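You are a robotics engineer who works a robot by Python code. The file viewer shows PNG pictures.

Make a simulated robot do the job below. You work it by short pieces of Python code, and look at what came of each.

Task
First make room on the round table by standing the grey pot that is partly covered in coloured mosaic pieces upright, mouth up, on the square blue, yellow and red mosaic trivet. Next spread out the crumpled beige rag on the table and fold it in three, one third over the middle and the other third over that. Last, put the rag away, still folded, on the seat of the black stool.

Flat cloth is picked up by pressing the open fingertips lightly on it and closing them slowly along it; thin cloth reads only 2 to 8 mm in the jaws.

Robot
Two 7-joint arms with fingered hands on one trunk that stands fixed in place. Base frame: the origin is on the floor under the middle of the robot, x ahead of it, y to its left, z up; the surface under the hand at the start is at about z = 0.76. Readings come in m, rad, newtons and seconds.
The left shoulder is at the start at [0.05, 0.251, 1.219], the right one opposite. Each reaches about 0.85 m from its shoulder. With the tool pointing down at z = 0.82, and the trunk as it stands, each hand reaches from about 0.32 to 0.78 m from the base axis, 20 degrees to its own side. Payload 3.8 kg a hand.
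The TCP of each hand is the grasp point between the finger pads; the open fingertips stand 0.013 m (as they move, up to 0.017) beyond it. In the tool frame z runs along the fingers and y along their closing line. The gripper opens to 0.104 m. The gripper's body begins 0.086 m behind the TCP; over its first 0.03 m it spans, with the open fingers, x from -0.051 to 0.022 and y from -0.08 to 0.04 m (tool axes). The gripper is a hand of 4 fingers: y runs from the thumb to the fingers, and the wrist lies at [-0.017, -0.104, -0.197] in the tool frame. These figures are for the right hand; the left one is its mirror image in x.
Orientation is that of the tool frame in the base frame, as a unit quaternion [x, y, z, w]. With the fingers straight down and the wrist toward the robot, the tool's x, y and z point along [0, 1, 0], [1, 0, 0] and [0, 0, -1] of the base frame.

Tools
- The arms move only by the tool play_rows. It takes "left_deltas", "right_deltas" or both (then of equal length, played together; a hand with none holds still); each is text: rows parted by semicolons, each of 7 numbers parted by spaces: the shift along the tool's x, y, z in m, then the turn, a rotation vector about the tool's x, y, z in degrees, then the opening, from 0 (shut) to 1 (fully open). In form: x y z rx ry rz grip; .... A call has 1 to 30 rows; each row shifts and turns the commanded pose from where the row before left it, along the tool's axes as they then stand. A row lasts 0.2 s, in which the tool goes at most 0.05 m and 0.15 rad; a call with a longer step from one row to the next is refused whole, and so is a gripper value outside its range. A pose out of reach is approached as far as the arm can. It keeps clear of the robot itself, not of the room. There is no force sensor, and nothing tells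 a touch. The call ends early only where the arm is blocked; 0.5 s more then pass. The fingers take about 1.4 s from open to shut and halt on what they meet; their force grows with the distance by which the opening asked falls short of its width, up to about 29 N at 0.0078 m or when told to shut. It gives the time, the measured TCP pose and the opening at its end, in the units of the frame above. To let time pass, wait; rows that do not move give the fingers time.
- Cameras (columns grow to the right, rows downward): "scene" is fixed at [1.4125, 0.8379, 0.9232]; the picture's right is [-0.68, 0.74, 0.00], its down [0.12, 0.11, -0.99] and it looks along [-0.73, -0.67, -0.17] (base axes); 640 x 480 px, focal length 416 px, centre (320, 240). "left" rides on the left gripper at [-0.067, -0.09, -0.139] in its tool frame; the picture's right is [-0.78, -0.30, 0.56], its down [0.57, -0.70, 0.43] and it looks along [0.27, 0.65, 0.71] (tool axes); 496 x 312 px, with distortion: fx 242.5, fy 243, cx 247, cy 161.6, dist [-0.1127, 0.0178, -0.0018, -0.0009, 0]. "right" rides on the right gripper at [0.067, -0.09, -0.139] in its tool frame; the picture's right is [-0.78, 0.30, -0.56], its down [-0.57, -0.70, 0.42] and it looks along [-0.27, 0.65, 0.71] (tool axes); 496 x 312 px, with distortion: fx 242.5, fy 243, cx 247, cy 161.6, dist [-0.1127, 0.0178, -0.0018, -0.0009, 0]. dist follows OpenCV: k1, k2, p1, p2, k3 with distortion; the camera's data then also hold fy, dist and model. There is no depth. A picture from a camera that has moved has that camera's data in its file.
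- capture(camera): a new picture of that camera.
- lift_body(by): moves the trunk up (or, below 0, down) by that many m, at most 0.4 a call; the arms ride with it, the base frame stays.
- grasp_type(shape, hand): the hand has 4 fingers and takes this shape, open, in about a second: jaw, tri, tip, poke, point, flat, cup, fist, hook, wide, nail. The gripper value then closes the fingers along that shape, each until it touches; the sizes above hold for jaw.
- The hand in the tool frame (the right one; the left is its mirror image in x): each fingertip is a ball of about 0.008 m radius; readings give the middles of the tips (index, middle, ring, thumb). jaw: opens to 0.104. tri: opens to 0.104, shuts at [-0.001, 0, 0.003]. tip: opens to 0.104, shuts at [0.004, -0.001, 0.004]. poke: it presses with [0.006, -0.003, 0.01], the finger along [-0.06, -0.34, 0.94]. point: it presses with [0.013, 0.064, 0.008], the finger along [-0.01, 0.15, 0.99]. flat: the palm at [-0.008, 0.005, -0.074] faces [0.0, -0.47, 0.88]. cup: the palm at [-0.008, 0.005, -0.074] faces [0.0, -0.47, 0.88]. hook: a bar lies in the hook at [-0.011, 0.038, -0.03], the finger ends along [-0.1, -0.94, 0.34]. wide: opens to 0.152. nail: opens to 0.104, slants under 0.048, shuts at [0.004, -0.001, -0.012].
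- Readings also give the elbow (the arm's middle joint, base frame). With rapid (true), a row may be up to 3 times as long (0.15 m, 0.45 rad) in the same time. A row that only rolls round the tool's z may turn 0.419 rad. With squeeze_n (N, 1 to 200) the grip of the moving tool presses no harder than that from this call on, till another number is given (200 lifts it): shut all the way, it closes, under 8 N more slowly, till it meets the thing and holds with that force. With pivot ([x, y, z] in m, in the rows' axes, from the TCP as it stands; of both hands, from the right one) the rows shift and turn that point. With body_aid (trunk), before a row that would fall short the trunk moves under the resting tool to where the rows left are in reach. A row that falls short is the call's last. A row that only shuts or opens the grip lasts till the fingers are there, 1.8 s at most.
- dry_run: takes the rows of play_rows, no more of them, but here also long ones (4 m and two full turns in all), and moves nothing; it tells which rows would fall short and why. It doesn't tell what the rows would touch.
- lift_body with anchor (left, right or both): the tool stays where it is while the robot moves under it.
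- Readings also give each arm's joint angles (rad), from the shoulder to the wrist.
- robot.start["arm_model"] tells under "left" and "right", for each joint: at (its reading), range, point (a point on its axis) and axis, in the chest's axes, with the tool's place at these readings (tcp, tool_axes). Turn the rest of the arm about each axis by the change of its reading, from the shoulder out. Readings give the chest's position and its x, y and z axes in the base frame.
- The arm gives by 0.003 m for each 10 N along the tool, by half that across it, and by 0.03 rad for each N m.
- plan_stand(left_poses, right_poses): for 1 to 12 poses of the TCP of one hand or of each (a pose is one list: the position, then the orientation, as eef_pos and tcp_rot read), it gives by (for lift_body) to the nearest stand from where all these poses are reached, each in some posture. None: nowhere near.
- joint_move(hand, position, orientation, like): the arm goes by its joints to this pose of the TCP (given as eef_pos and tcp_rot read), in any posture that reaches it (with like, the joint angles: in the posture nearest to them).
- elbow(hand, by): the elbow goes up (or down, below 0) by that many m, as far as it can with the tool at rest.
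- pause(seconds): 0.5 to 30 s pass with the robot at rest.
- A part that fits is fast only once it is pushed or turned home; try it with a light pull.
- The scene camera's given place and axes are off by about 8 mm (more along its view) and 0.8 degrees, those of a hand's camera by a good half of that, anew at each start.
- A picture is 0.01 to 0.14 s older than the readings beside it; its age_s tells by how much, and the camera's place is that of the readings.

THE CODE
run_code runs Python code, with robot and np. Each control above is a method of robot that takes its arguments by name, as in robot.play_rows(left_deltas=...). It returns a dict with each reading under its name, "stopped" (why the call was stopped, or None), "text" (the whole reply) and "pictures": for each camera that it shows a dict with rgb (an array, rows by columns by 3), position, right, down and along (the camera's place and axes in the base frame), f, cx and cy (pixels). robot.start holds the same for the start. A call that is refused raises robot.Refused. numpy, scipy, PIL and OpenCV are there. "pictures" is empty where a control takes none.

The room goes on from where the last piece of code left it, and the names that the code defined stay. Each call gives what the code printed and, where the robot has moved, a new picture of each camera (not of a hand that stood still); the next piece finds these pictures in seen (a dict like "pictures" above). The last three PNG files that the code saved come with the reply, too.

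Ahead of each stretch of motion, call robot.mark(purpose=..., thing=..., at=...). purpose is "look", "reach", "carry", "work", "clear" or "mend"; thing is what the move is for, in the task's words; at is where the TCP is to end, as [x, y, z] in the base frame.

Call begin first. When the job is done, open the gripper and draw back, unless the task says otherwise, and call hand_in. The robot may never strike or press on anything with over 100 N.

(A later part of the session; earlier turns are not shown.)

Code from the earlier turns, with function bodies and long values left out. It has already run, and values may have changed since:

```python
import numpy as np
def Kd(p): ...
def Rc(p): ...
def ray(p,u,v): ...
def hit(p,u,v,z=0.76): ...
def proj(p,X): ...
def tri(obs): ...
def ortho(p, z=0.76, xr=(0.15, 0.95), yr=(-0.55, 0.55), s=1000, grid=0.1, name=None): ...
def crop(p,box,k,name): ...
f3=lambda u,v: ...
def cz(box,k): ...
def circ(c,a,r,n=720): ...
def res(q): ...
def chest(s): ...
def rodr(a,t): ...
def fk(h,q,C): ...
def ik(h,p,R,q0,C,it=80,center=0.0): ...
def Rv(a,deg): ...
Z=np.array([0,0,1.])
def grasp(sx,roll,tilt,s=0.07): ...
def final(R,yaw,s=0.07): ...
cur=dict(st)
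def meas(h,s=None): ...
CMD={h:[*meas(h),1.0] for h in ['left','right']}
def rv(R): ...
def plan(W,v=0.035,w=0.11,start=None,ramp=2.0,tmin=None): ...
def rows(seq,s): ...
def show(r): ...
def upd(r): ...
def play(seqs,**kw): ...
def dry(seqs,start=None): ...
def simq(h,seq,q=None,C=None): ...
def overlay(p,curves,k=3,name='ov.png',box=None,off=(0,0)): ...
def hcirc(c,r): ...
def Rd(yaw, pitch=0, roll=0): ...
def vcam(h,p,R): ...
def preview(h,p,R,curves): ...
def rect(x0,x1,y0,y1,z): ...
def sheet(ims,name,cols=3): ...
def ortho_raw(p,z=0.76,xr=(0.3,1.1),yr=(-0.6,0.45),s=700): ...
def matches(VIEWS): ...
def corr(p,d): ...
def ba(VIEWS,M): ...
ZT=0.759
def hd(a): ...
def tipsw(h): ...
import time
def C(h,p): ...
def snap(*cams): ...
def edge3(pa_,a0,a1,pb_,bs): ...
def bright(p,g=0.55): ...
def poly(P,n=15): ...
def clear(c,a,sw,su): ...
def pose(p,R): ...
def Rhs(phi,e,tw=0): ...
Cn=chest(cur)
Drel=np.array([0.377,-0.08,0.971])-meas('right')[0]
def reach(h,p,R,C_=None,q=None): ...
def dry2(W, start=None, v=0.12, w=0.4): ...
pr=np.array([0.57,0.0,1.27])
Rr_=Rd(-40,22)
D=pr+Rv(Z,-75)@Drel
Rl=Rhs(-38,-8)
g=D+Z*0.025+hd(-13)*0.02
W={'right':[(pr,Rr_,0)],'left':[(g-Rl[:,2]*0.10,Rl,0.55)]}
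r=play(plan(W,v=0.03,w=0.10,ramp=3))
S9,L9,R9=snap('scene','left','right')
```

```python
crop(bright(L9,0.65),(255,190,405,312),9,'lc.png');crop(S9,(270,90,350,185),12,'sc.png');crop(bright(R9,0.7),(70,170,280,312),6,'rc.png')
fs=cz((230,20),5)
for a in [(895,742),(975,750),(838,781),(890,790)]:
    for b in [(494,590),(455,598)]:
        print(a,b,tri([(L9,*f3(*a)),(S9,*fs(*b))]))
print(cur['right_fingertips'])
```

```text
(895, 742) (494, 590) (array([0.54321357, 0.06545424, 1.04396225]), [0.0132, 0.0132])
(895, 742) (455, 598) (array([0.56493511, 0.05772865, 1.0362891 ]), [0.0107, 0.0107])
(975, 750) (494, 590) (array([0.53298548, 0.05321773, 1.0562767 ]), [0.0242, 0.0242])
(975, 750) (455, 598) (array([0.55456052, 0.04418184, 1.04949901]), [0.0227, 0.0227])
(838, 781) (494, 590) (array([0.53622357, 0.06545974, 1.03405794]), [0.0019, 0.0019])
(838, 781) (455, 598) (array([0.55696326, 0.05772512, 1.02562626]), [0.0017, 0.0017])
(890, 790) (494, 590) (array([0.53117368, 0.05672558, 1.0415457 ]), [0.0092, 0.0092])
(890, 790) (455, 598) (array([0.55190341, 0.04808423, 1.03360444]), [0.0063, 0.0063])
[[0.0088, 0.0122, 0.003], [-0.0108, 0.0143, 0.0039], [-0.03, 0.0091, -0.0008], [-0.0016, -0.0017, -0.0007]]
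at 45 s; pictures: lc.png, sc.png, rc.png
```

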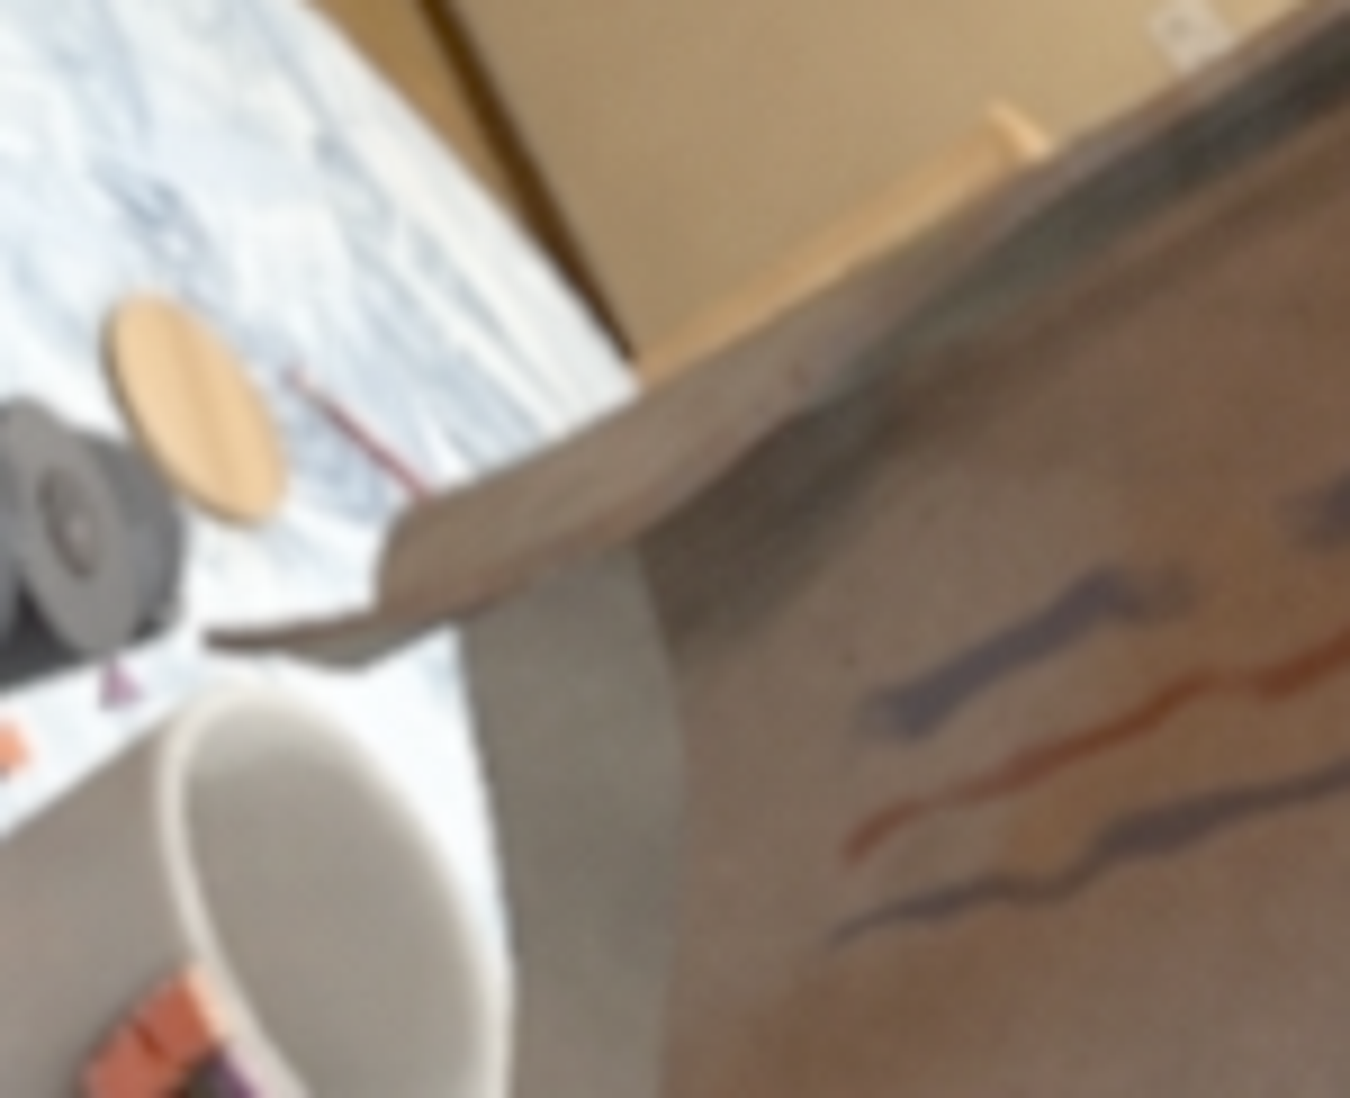

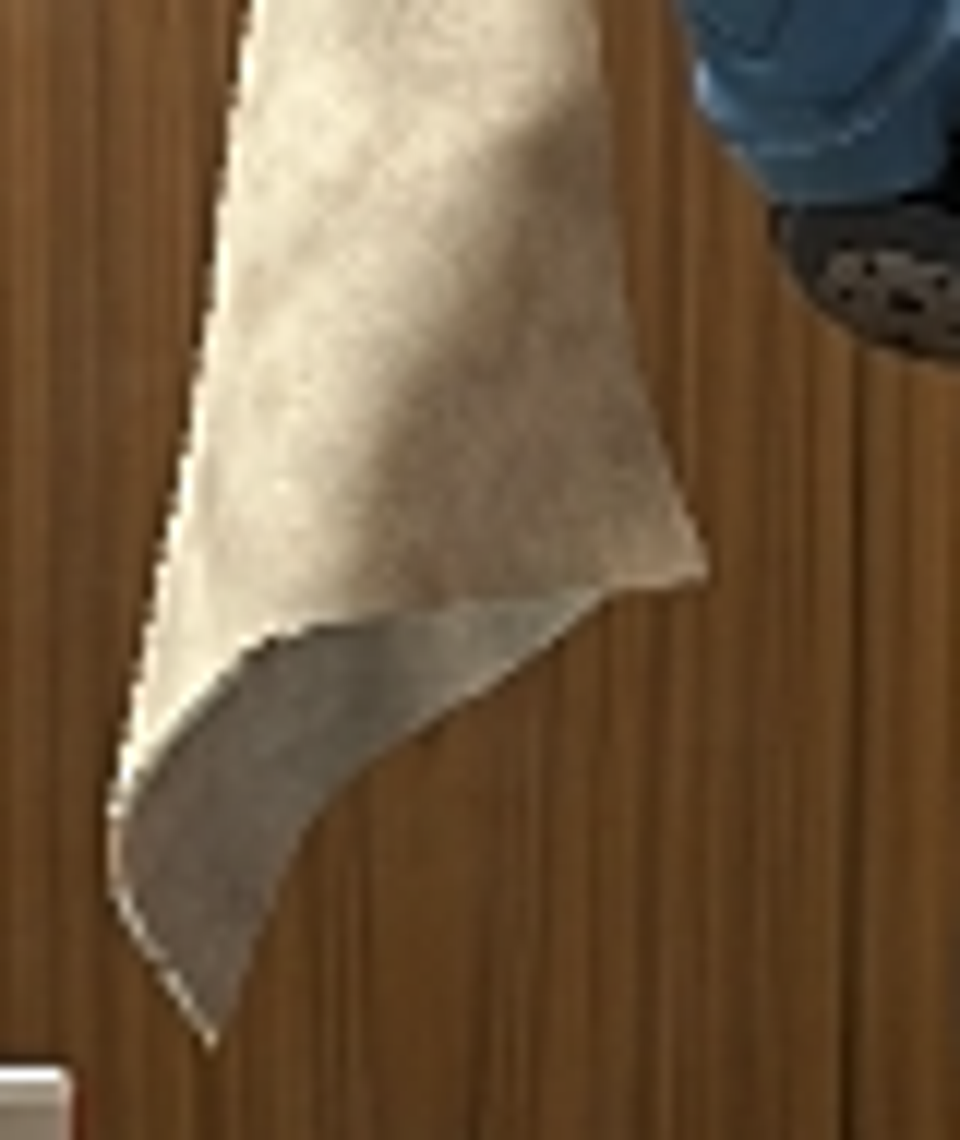

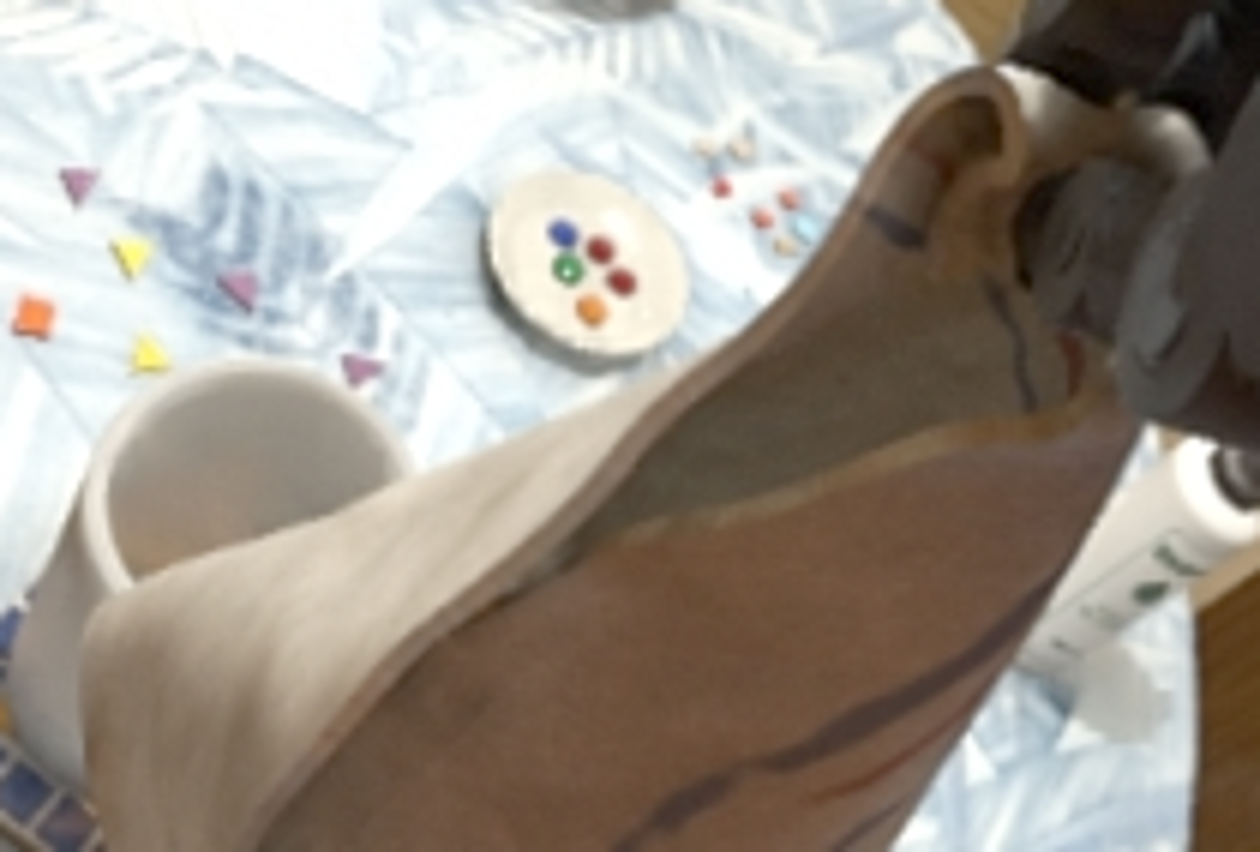

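```python
fl=cz((255,190),9);fr=cz((70,170),6);fs=cz((270,90),12)
print('cams',L9['position'].round(3),R9['position'].round(3))
print('blue stripe',edge3(R9,fr(620,850),fr(900,730),L9,[fl(870,720),fl(1110,590),fl(1340,510),f3(1350,688),f3(1480,660)]).round(3))
print('AD edge (right plane)',edge3(R9,fr(265,845),fr(460,630),L9,[fl(205,637),fl(380,615),fl(600,545),fl(850,370)]).round(3))
print('AD edge (scene plane)',edge3(S9,fs(707,570),fs(640,370),L9,[fl(205,637),fl(380,615),fl(600,545),fl(850,370)]).round(3))
print('D',tri([(L9,*fl(205,637)),(S9,*fs(708,575))]))
print('fold',tri([(L9,*fl(385,535)),(R9,*fr(95,610))]))
print('B bottom edge',edge3(S9,fs(610,592),fs(400,745),L9,[fl(640,545),fl(685,750),fl(665,1090)]).round(3))
print('DC edge',edge3(S9,fs(707,575),fs(400,610),L9,[fl(205,637),fl(350,665),fl(380,600)]).round(3))
```

```text
cams [0.324 0.137 1.162] [0.503 0.139 1.365]
blue stripe [[ 5.400e-01  1.800e-02  1.086e+00]
 [ 5.370e-01  1.900e-02  1.115e+00]
 [ 5.340e-01  1.600e-02  1.138e+00]
 [ 5.300e-01  1.000e-02  1.175e+00]
 [ 5.270e-01 -1.000e-03  1.204e+00]]
AD edge (right plane) [[0.539 0.065 1.033]
 [0.547 0.053 1.047]
 [0.554 0.044 1.07 ]
 [0.555 0.046 1.105]]
AD edge (scene plane) [[0.536 0.066 1.035]
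 [0.536 0.058 1.053]
 [0.539 0.05  1.076]
 [0.552 0.047 1.106]]
D (array([0.53566263, 0.06608656, 1.03366115]), [0.001, 0.001])
fold (array([0.63605068, 0.03036312, 1.01112229]), [0.0, 0.0])
B bottom edge [[0.415 0.099 1.127]
 [0.416 0.09  1.122]
 [0.433 0.063 1.1  ]]
DC edge [[0.54  0.064 1.032]
 [0.571 0.041 1.027]
 [0.597 0.036 1.023]]
at 45 s; pictures: none, as the robot has not moved
```

```python
gD=np.array([0.5625,0.0425,1.0495]);Rl=Rhs(-38,-6)
W={'left':[(gD-Rl[:,2]*0.055,Rl,0.42),(gD,Rl,0.40)]}
print(dry2(W))
robot.mark(purpose='reach',thing='second corner of the hanging beige rag',at=gD.round(3).tolist())
r=play(plan(W,v=0.018))
S10,L10=snap('scene','left')
crop(S10,(260,70,400,190),8,'sc.png');crop(bright(L10,0.65),(150,100,450,312),4,'lc.png')
```

```text
(5, 1, ['every row is in reach'])
left [0.5609 0.0428 1.0487] err [-1.6  0.3 -0.8] [0.1 0.2 0.1] open 0.0413 q [ 0.37  0.15 -0.72  2.05 -0.71 -1.05  2.34] elb [0.16 0.28 0.92]
right [ 5.6680e-01 -6.0000e-04  1.2707e+00] err [-3.2 -0.6  0.7] [-0.2 -0.1 -0.1] open 0.0092 q [ 2.15 -0.11 -1.6   1.21  1.04 -2.02  1.73] elb [ 0.33 -0.19  1.37]
t 46.9 stopped None chest [0.0334, 0.0002, 1.2204]
at 47 s; pictures: scene, left, sc.png, lc.png
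```

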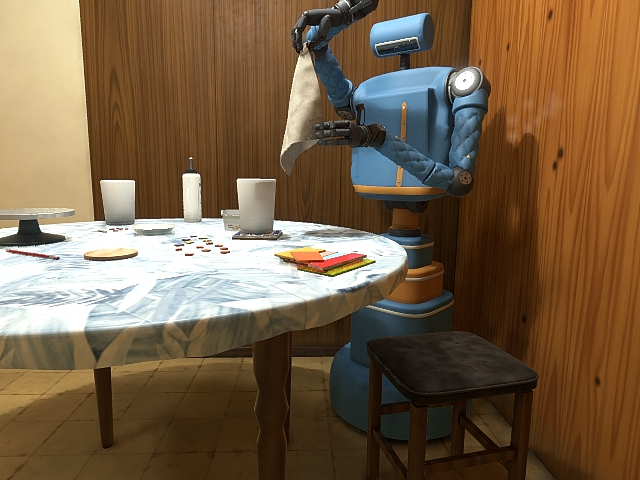

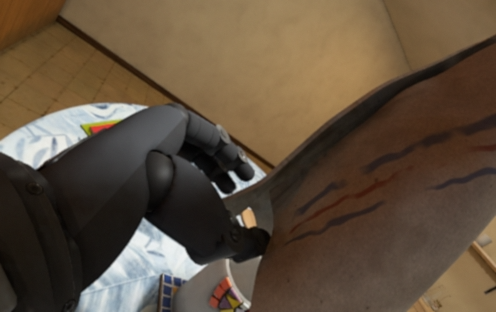

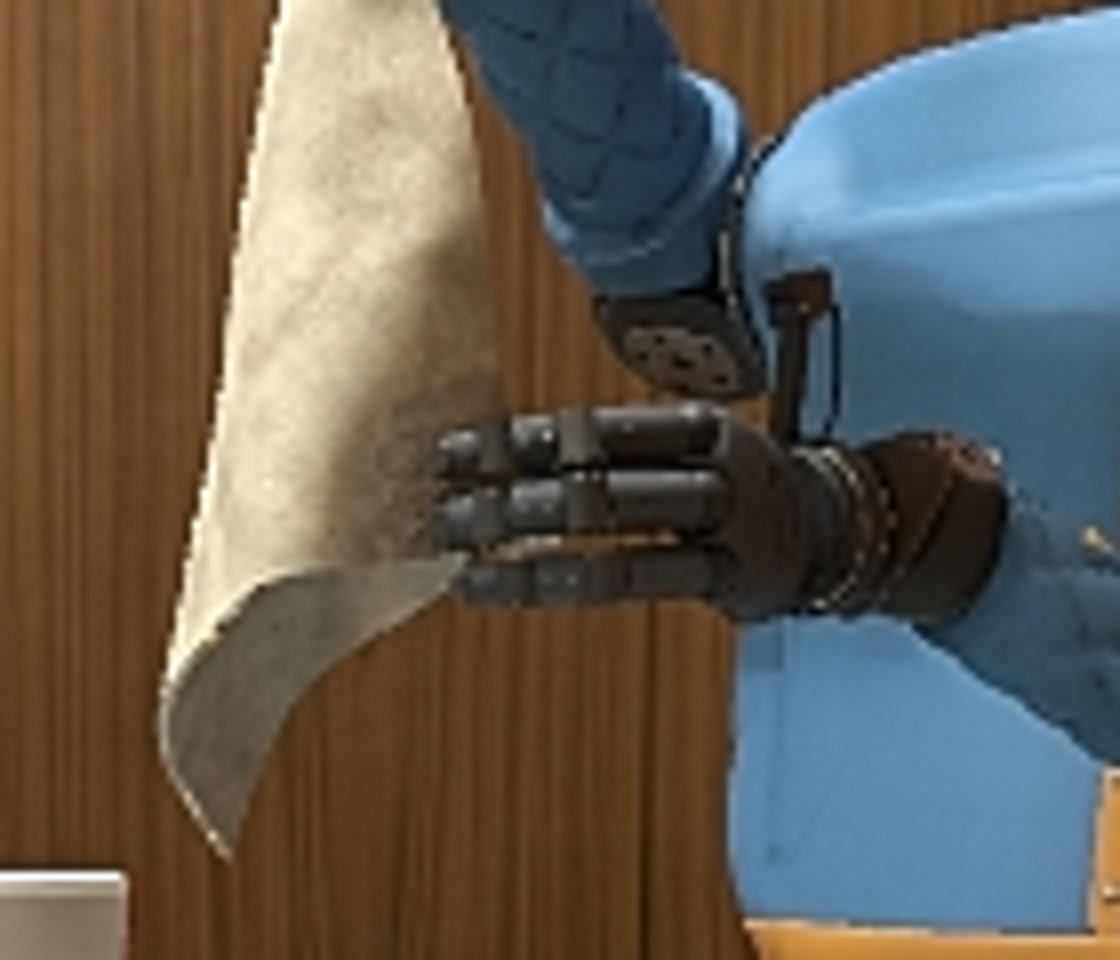

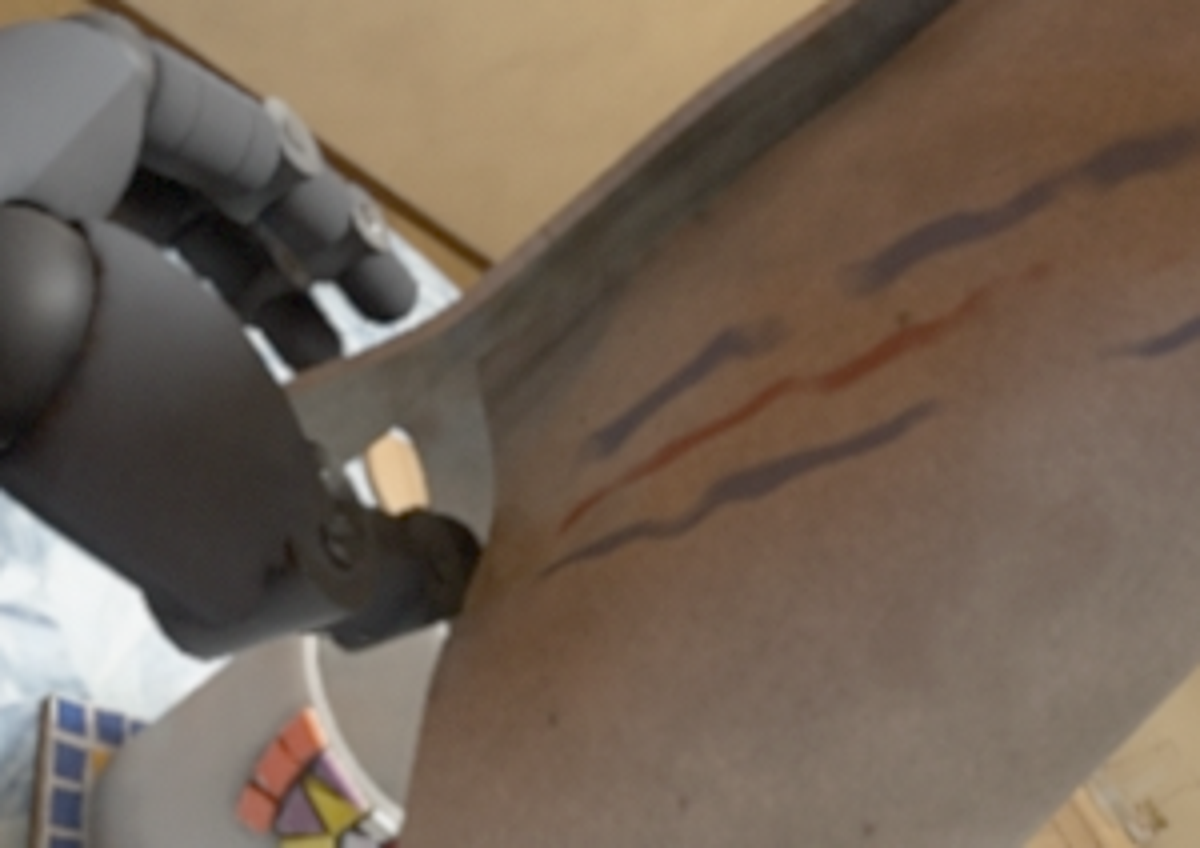

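```python
robot.mark(purpose='reach',thing='second corner of the hanging beige rag',at=gD.round(3).tolist())
r=play({'left':[(gD,Rl,0.2),(gD,Rl,0.0),(gD,Rl,0.0)]});print(r['left_fingertips'])
L11,=snap('left');crop(bright(L11,0.65),(150,100,450,312),4,'lc.png')
AH=-40
def wu(w,u,z,a=None):
    a=AH if a is None else a;return hd(a)*w+hd(a+90)*u+Z*z
for yr,pit in [(-10,20),(0,20),(15,20)]:
    W={'right':[(wu(0.43,0.365,1.08),Rd(-15,20),0),(wu(0.50,0.365,1.04),Rd(-15,20),0),(wu(0.25,0.365,0.785),Rd(yr,pit),0)],'left':[(wu(0.43,0.587,1.08),Rd(-42,20),0),(wu(0.50,0.587,1.04),Rd(-42,20),0),(wu(0.24,0.587,0.785),Rd(-42,pit),0)]}
    print(yr,pit,dry2(W))
```

```text
left [0.5607 0.0428 1.049 ] err [-1.8  0.3 -0.5] [ 0.1  0.2 -0. ] open 0.0 q [ 0.37  0.15 -0.72  2.05 -0.71 -1.05  2.33] elb [0.16 0.28 0.92]
right [ 5.6690e-01 -7.0000e-04  1.2706e+00] err [-3.1 -0.7  0.6] [-0.2 -0.1 -0.1] open 0.0092 q [ 2.15 -0.11 -1.6   1.21  1.04 -2.02  1.73] elb [ 0.33 -0.19  1.37]
t 49.3 stopped None chest [0.0333, 0.0002, 1.2204]
[[-0.0072, 0.0047, 0.0052], [0.0113, 0.0027, 0.0055], [0.0305, 0.0022, 0.0008], [0.0006, -0.0104, 0.004]]
-10 20 (41, 2, ['every row is in reach'])
0 20 (41, 2, ['every row is in reach'])
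15 20 (41, 2, ['every row is in reach'])
at 50 s; pictures: scene, left, lc.png
```

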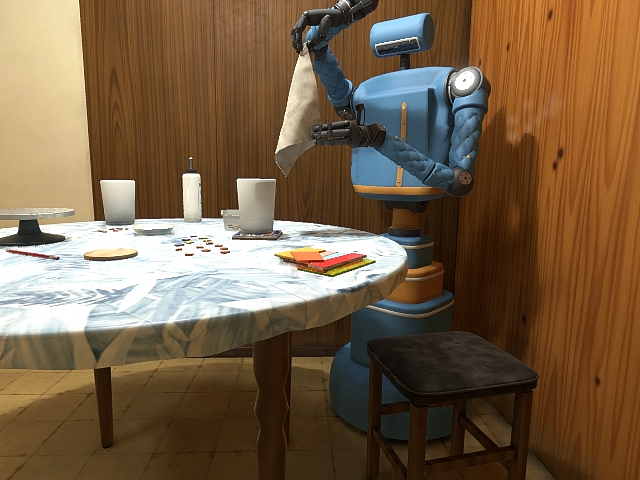

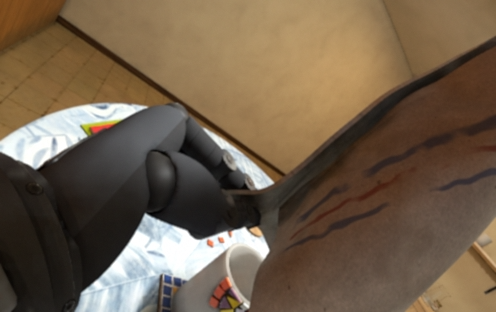

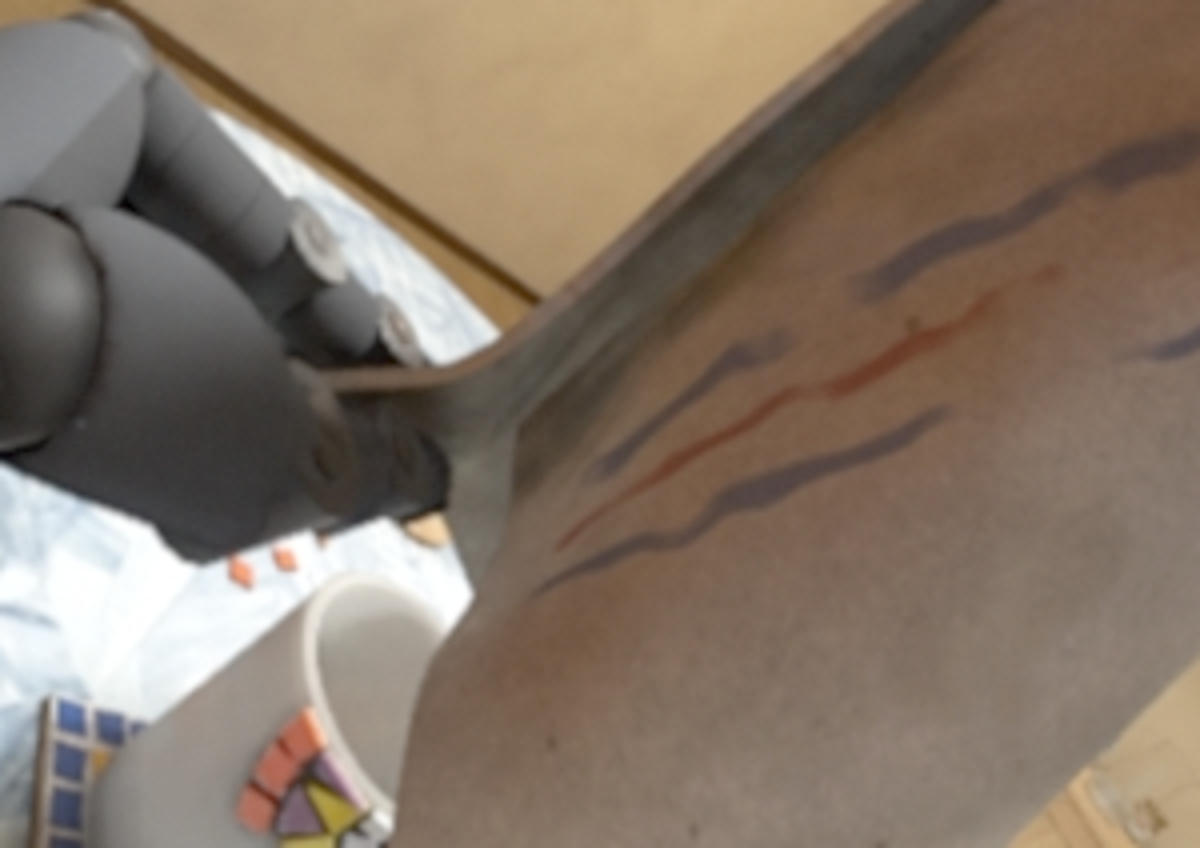

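```python
W={'right':[(wu(0.44,0.365,1.08),Rd(-12,18),0)],'left':[(wu(0.44,0.585,1.08),Rd(-42,18),0)]}
robot.mark(purpose='work',thing='stretch the beige rag open between both hands',at=wu(0.44,0.585,1.08).round(3).tolist())
sq=plan(W,w=0.12,ramp=3)
print(len(sq['left']),[round(float(np.linalg.norm(a[0]-b[0])),3) for a,b in zip(sq['left'],sq['right'])])
r=play(sq);time.sleep(1.0)
print(r['left_fingertips'],r['right_fingertips'])
S12,L12,R12=snap('scene','left','right')
crop(S12,(200,60,430,260),5,'sc.png')
```

```text
19 [0.222, 0.215, 0.205, 0.195, 0.186, 0.179, 0.173, 0.169, 0.167, 0.167, 0.168, 0.172, 0.177, 0.183, 0.191, 0.201, 0.21, 0.217, 0.22]
left [0.7135 0.1659 1.0813] err [0.4 0.6 1.3] [-0.1 -0.1  0.3] open 0.0 q [ 1.7   0.61 -1.62  1.16  1.88 -0.64 -0.32] elb [0.33 0.41 1.24]
right [ 0.5702 -0.004   1.0806] err [-1.5 -0.8  0.6] [-0.2 -0.2  0.1] open 0.0092 q [ 1.88  0.18 -1.78  1.76  0.82 -1.6   1.83] elb [ 0.36 -0.28  1.29]
t 55.0 stopped None chest [0.0346, 0.0014, 1.2228]
[[-0.0072, 0.0047, 0.0052], [0.0112, 0.003, 0.004], [0.0288, -0.0006, -0.001], [0.0008, -0.0084, 0.0036]] [[0.0088, 0.0122, 0.003], [-0.0113, 0.0147, 0.0033], [-0.03, 0.0091, -0.0008], [-0.0003, -0.0013, -0.0014]]
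at 56 s; pictures: scene, right, left, sc.png
```

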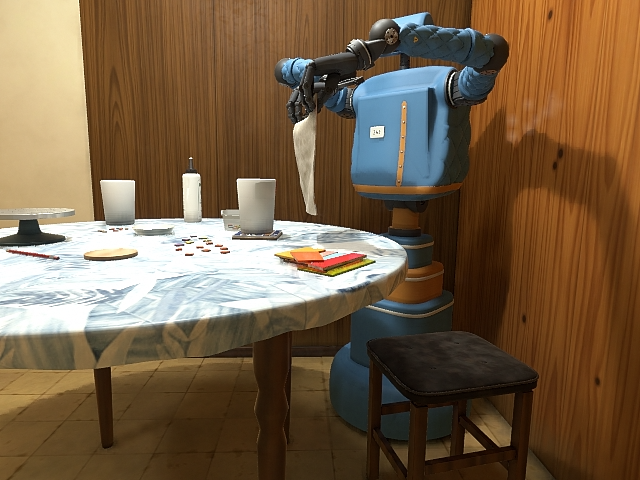

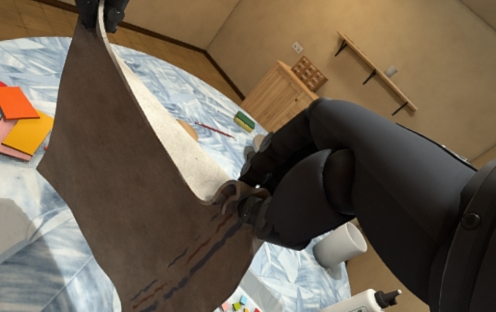

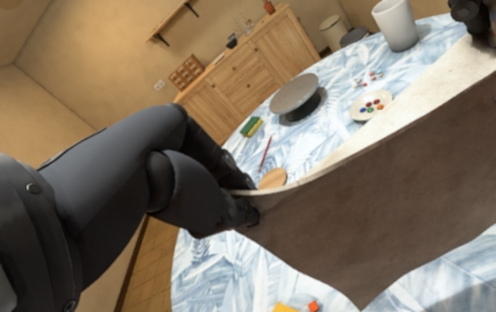

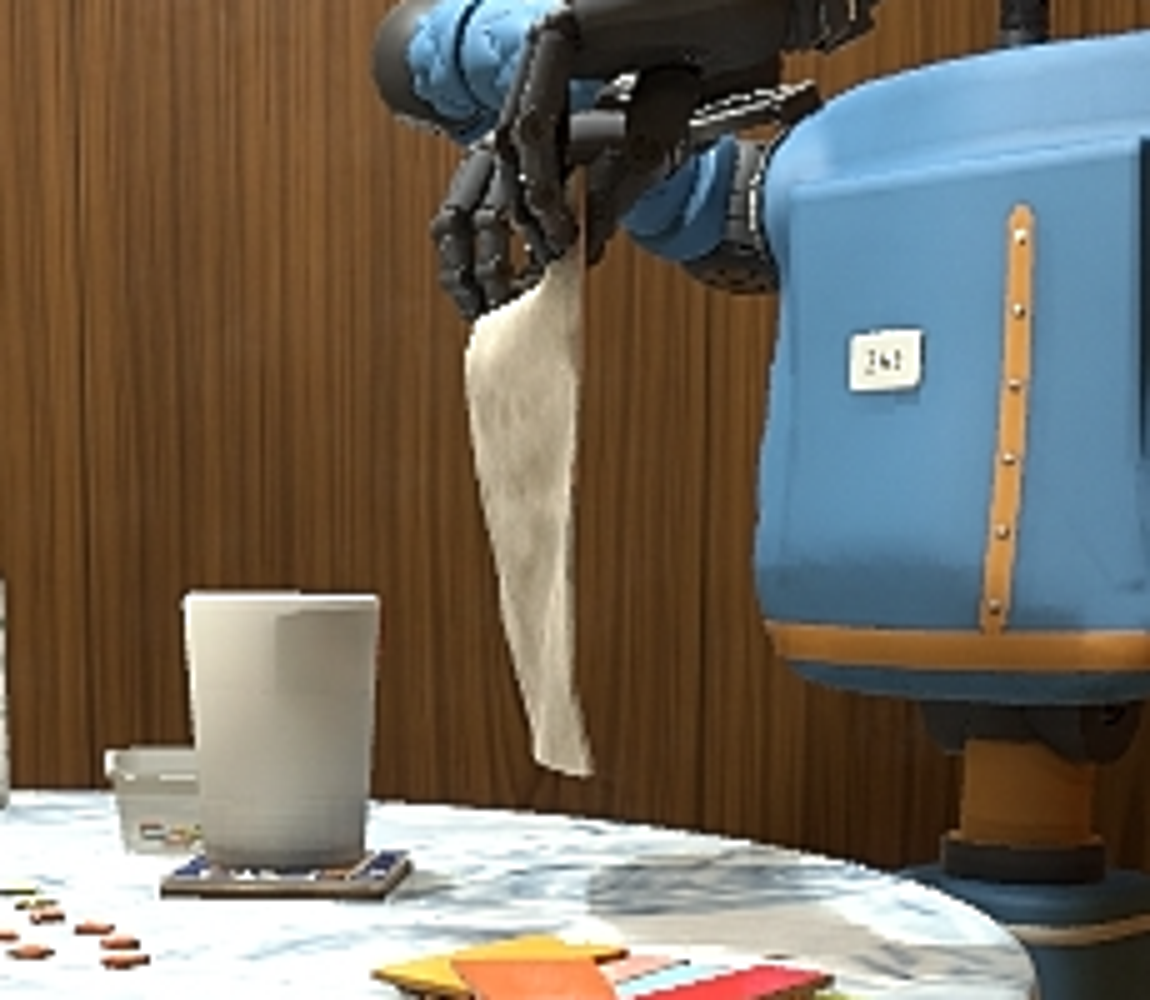

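```python
fs=cz((200,60),5)
def towu(p,a=None):
    a=AH if a is None else a;p=np.array(p);return np.stack([p@hd(a),p@hd(a+90),p[...,2]],-1)
X,e=tri([(S12,*fs(593,776)),(L12,363,311),(R12,37,168)]);print(X.round(3),towu(X).round(3),e)
X,e=tri([(S12,*fs(593,776)),(R12,37,168)]);print(X.round(3),towu(X).round(3),e)
crop(bright(R12,0.7),(0,0,320,312),4,'rc.png');crop(bright(L12,0.7),(190,0,496,312),4,'lc.png')
```

```text
[0.701 0.179 0.838] [0.422 0.587 0.838] [0.003, 0.0014, 0.0025]
[0.702 0.18  0.838] [0.422 0.589 0.838] [0.0026, 0.0026]
at 56 s; pictures: rc.png, lc.png
```

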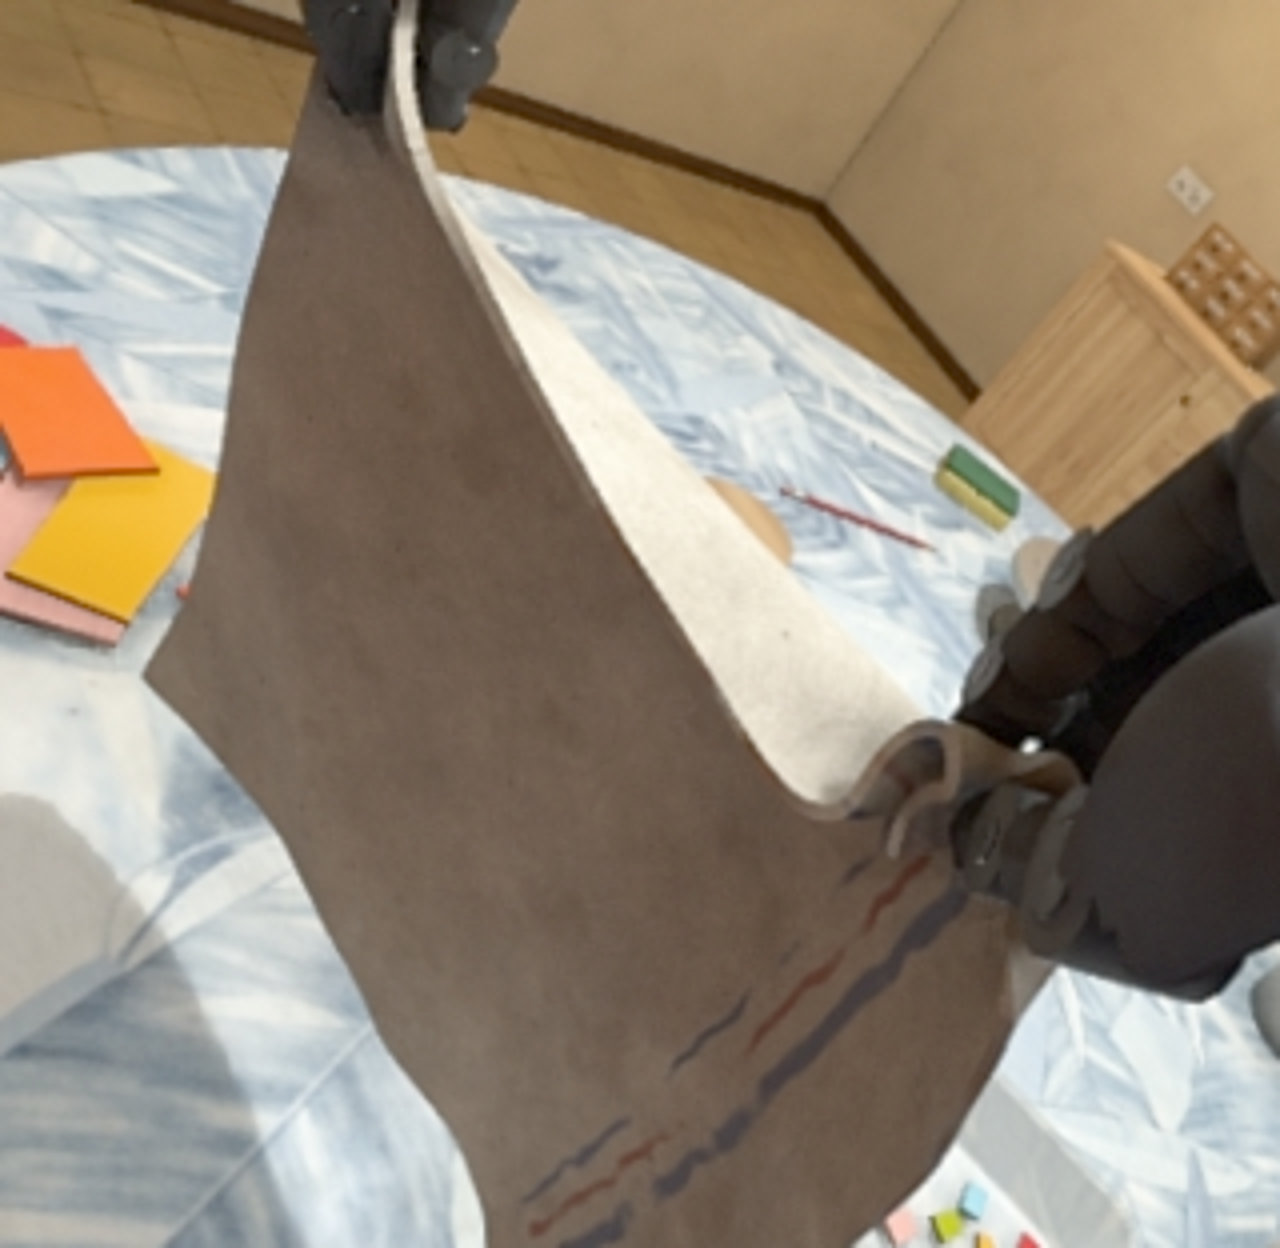

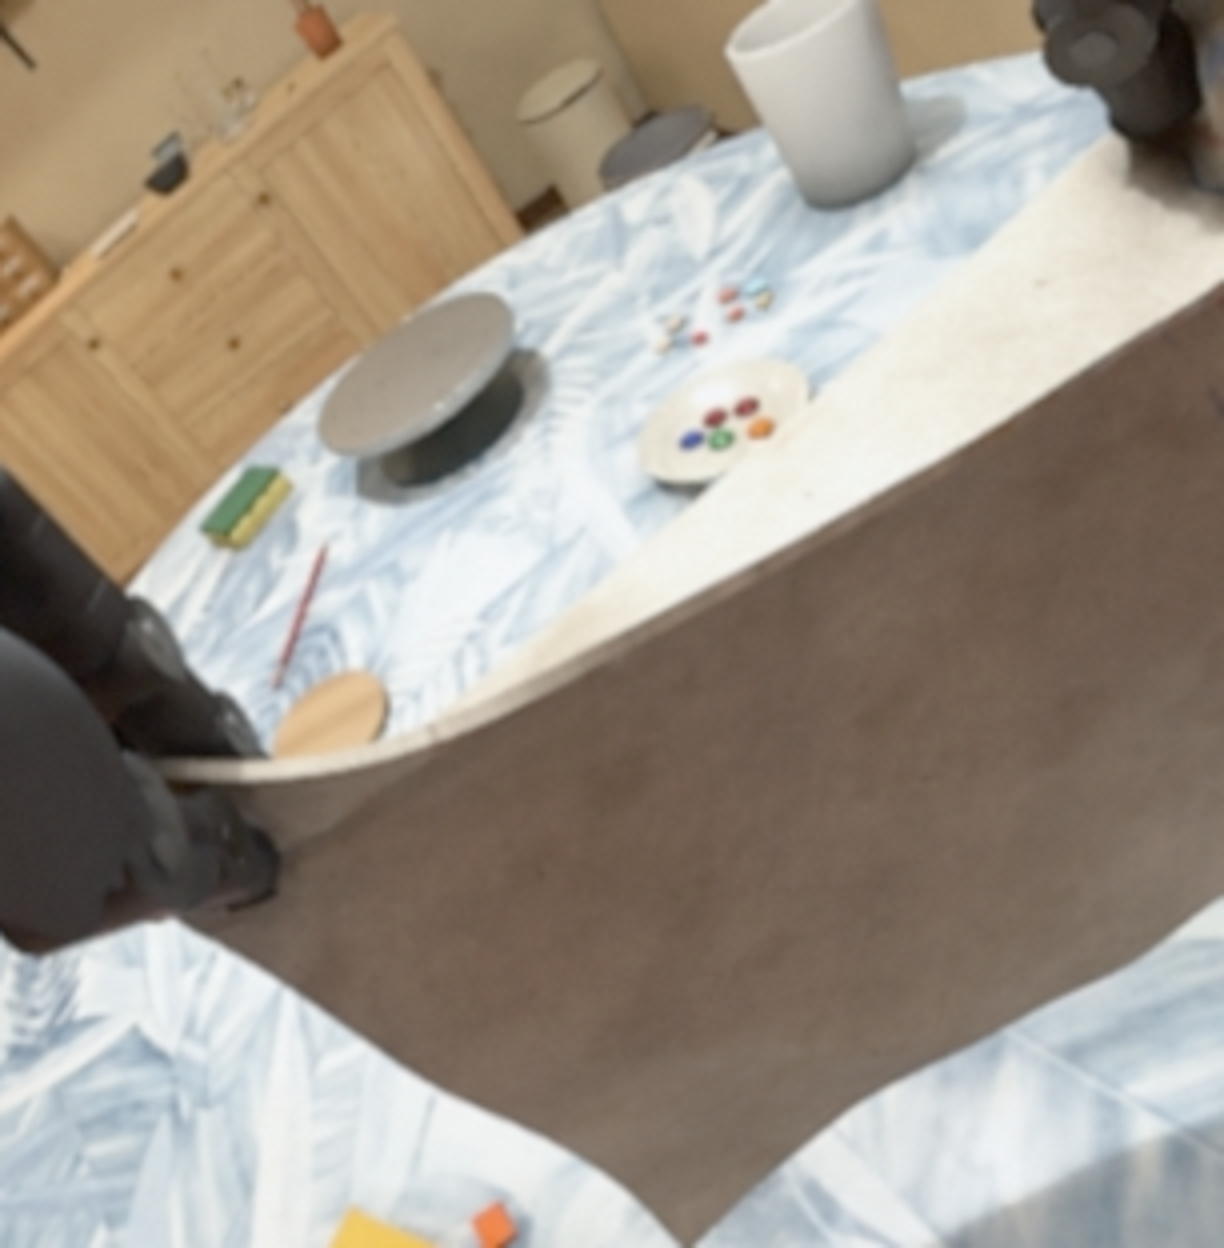

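```python
uL,uR=0.597,0.374
prof=[(0.505,1.025,0.0,-0.010,18),(0.47,0.993,0.0,-0.012,18),(0.41,0.952,0.006,-0.010,20),(0.33,0.878,0.012,-0.006,22),(0.268,0.815,0.017,-0.002,25),(0.238,0.786,0.018,-0.002,26)]
W={'left':[(wu(w,uL,z),Rd(-42,p),0) for w,z,dw,dz,p in prof],'right':[(wu(w+dw,uR,z+dz),Rd(-12+2*i,18),0) for i,(w,z,dw,dz,p) in enumerate(prof)]}
print(dry2(W))
robot.mark(purpose='work',thing='spread the beige rag out on the table',at=W['left'][-1][0].round(3).tolist())
sq=plan(W,v=[0.016,0.016,0.02,0.022,0.02,0.014],ramp=3);print(len(sq['left']))
r=play(sq)
S13,L13,R13=snap('scene','left','right')
def orthow(p,z=None,wr=(0.12,0.58),ur=(0.22,0.72),s=1400,grid=0.05):
    z=ZT+0.002 if z is None else z
    q=dict(p);Rz=Rv(Z,-AH)
    for k in ['position','right','down','along']:q[k]=Rz@p[k]
    im=ortho(q,z=z,xr=wr,yr=ur,s=s,grid=grid);return im
sheet([orthow(L13),orthow(R13)],'o.png',2);crop(S13,(220,150,430,290),6,'sc.png')
```

```text
(15, 1, ['every row is in reach'])
27
left [0.5648 0.3038 0.7858] err [-1.3 -0.5 -0.2] [-0.1  0.4 -0.3] open 0.0 q [ 0.63  0.92 -0.96  1.32  2.35 -0.4  -1.45] elb [0.18 0.49 1.05]
right [0.4325 0.1188 0.7835] err [-4.  -3.1 -0.5] [-0.3  0.   0.1] open 0.0092 q [ 0.92 -0.12 -1.76  1.44 -0.09 -1.61  1.78] elb [ 0.28 -0.18  1.01]
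t 62.8 stopped None chest [0.0339, 0.0014, 1.2208]
at 63 s; pictures: scene, right, left, o.png, sc.png
```

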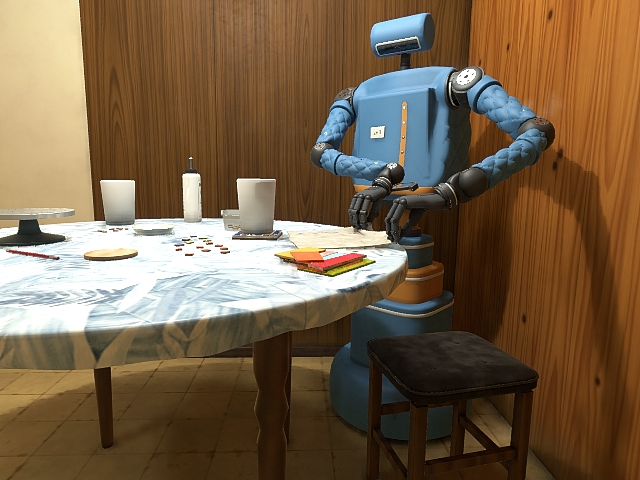

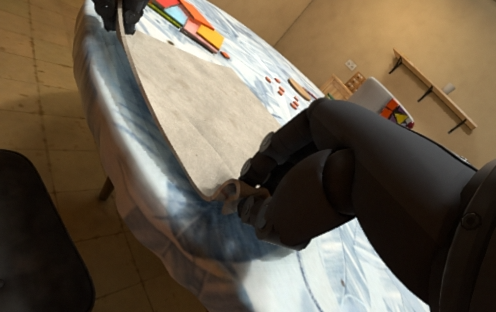

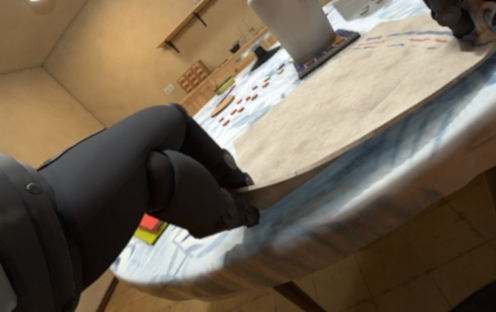

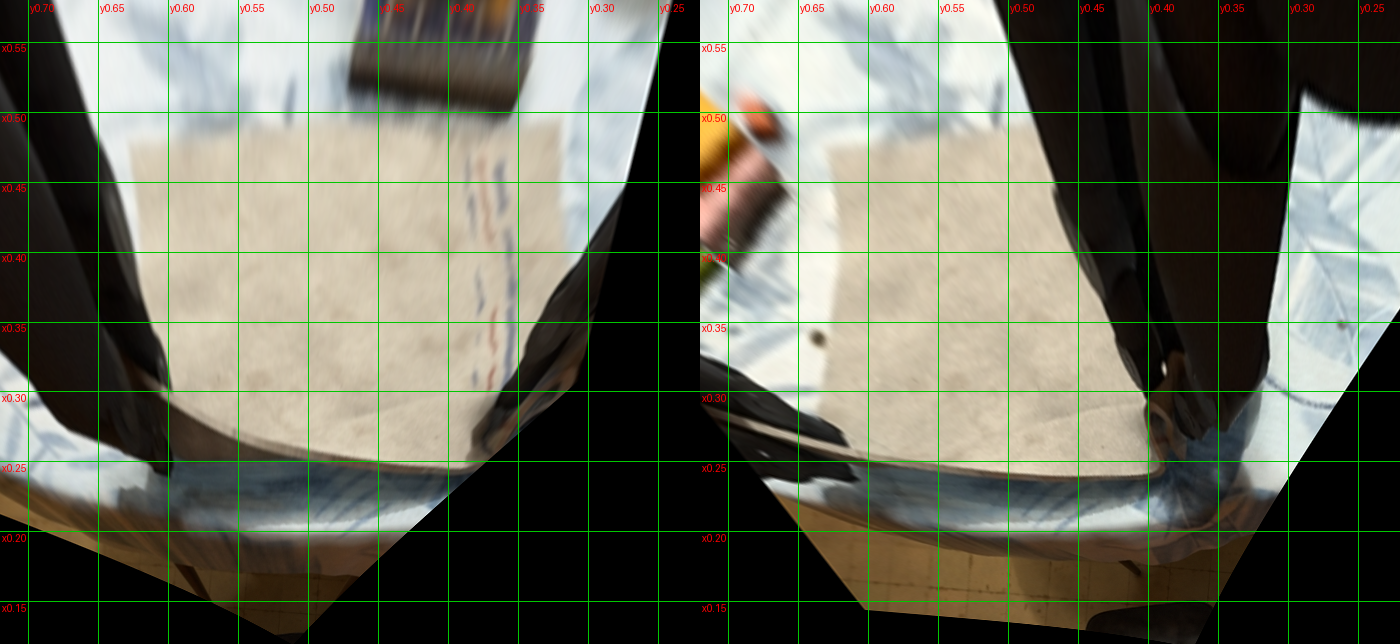

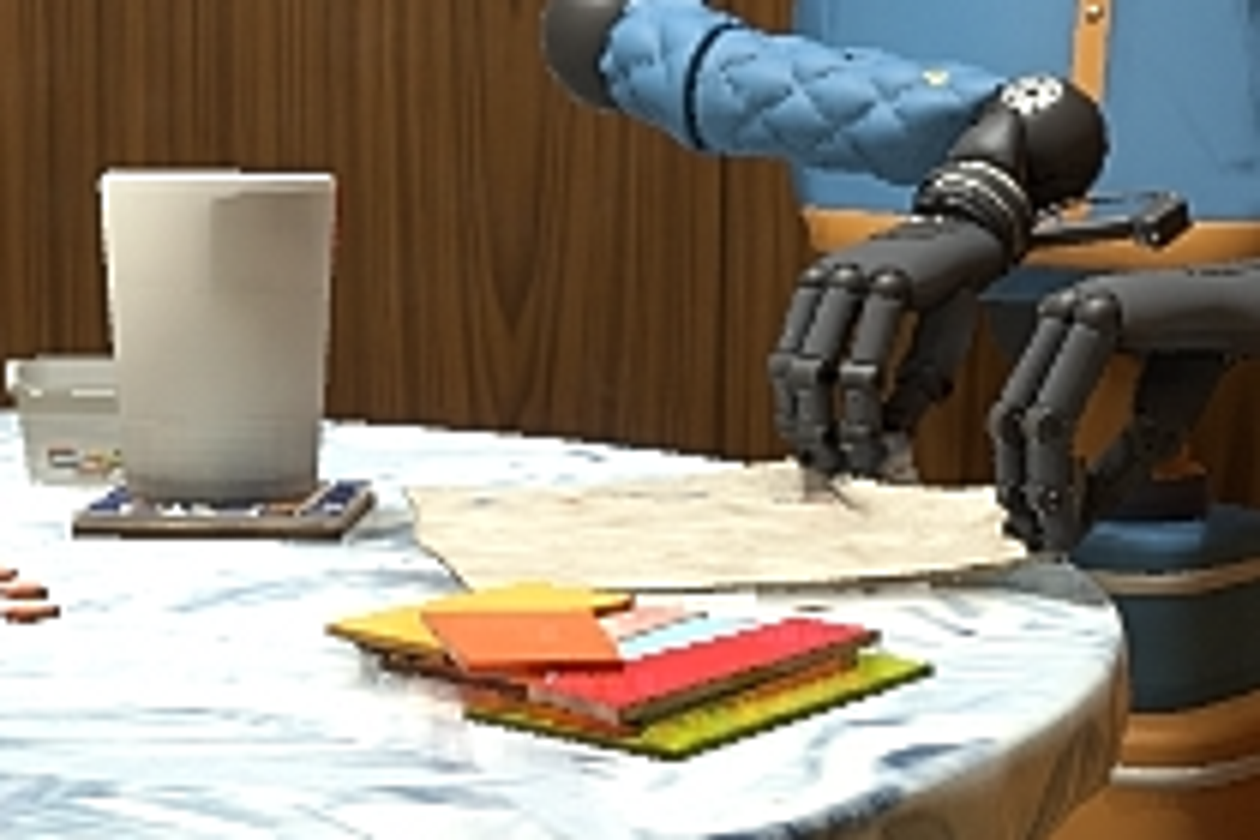

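```python
pL,RL=CMD['left'][:2];pR,RR=CMD['right'][:2]
robot.mark(purpose='clear',thing='spread beige rag',at=wu(0.195,0.595,0.85).round(3).tolist())
sq={'left':[(pL+Z*0.001*k,RL,g) for k,g in enumerate([0.1,0.22,0.34,0.4])],'right':[(pR+Z*0.001*k,RR,g) for k,g in enumerate([0.18,0.3,0.42,0.5])]}
s0={h:list(sq[h][-1]) for h in sq}
W={'left':[(wu(0.208,0.597,0.80),RL,0.42),(wu(0.19,0.595,0.85),Rd(-42,24),0.42)],'right':[(wu(0.25,0.372,0.815),RR,0.5),(wu(0.215,0.365,0.855),Rd(-10,22),0.42)]}
s2=plan(W,v=0.018,start=s0)
sq={h:sq[h]+s2[h] for h in sq};dry(sq)
r=play(sq);time.sleep(1.0)
S14,L14,R14=snap('scene','left','right')
sheet([orthow(L14),orthow(R14)],'o.png',2);crop(S14,(220,150,430,290),6,'sc.png')
```

```text
every row is in reach
left fingertips at the last pose, as now bent (base frame): [[0.527, 0.324, 0.848], [0.538, 0.338, 0.848], [0.546, 0.355, 0.85], [0.524, 0.337, 0.844]]
right fingertips at the last pose, as now bent (base frame): [[0.41, 0.145, 0.856], [0.409, 0.125, 0.856], [0.4, 0.108, 0.858], [0.394, 0.138, 0.854]]
left [0.5279 0.3327 0.8509] err [-0.1 -1.   0.9] [-0.2  0.1 -0. ] open 0.0425 q [ 0.65  1.18 -1.01  1.61  2.29 -0.34 -1.23] elb [0.14 0.54 1.1 ]
right [0.3952 0.139  0.8545] err [-4.1 -2.4 -0.5] [-0.2 -0.3  0.4] open 0.0442 q [ 0.78 -0.23 -1.6   1.53 -0.34 -1.91  1.62] elb [ 0.25 -0.15  0.98]
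t 68.0 stopped None chest [0.0323, 0.0027, 1.22]
at 68 s; pictures: scene, right, left, o.png, sc.png
```

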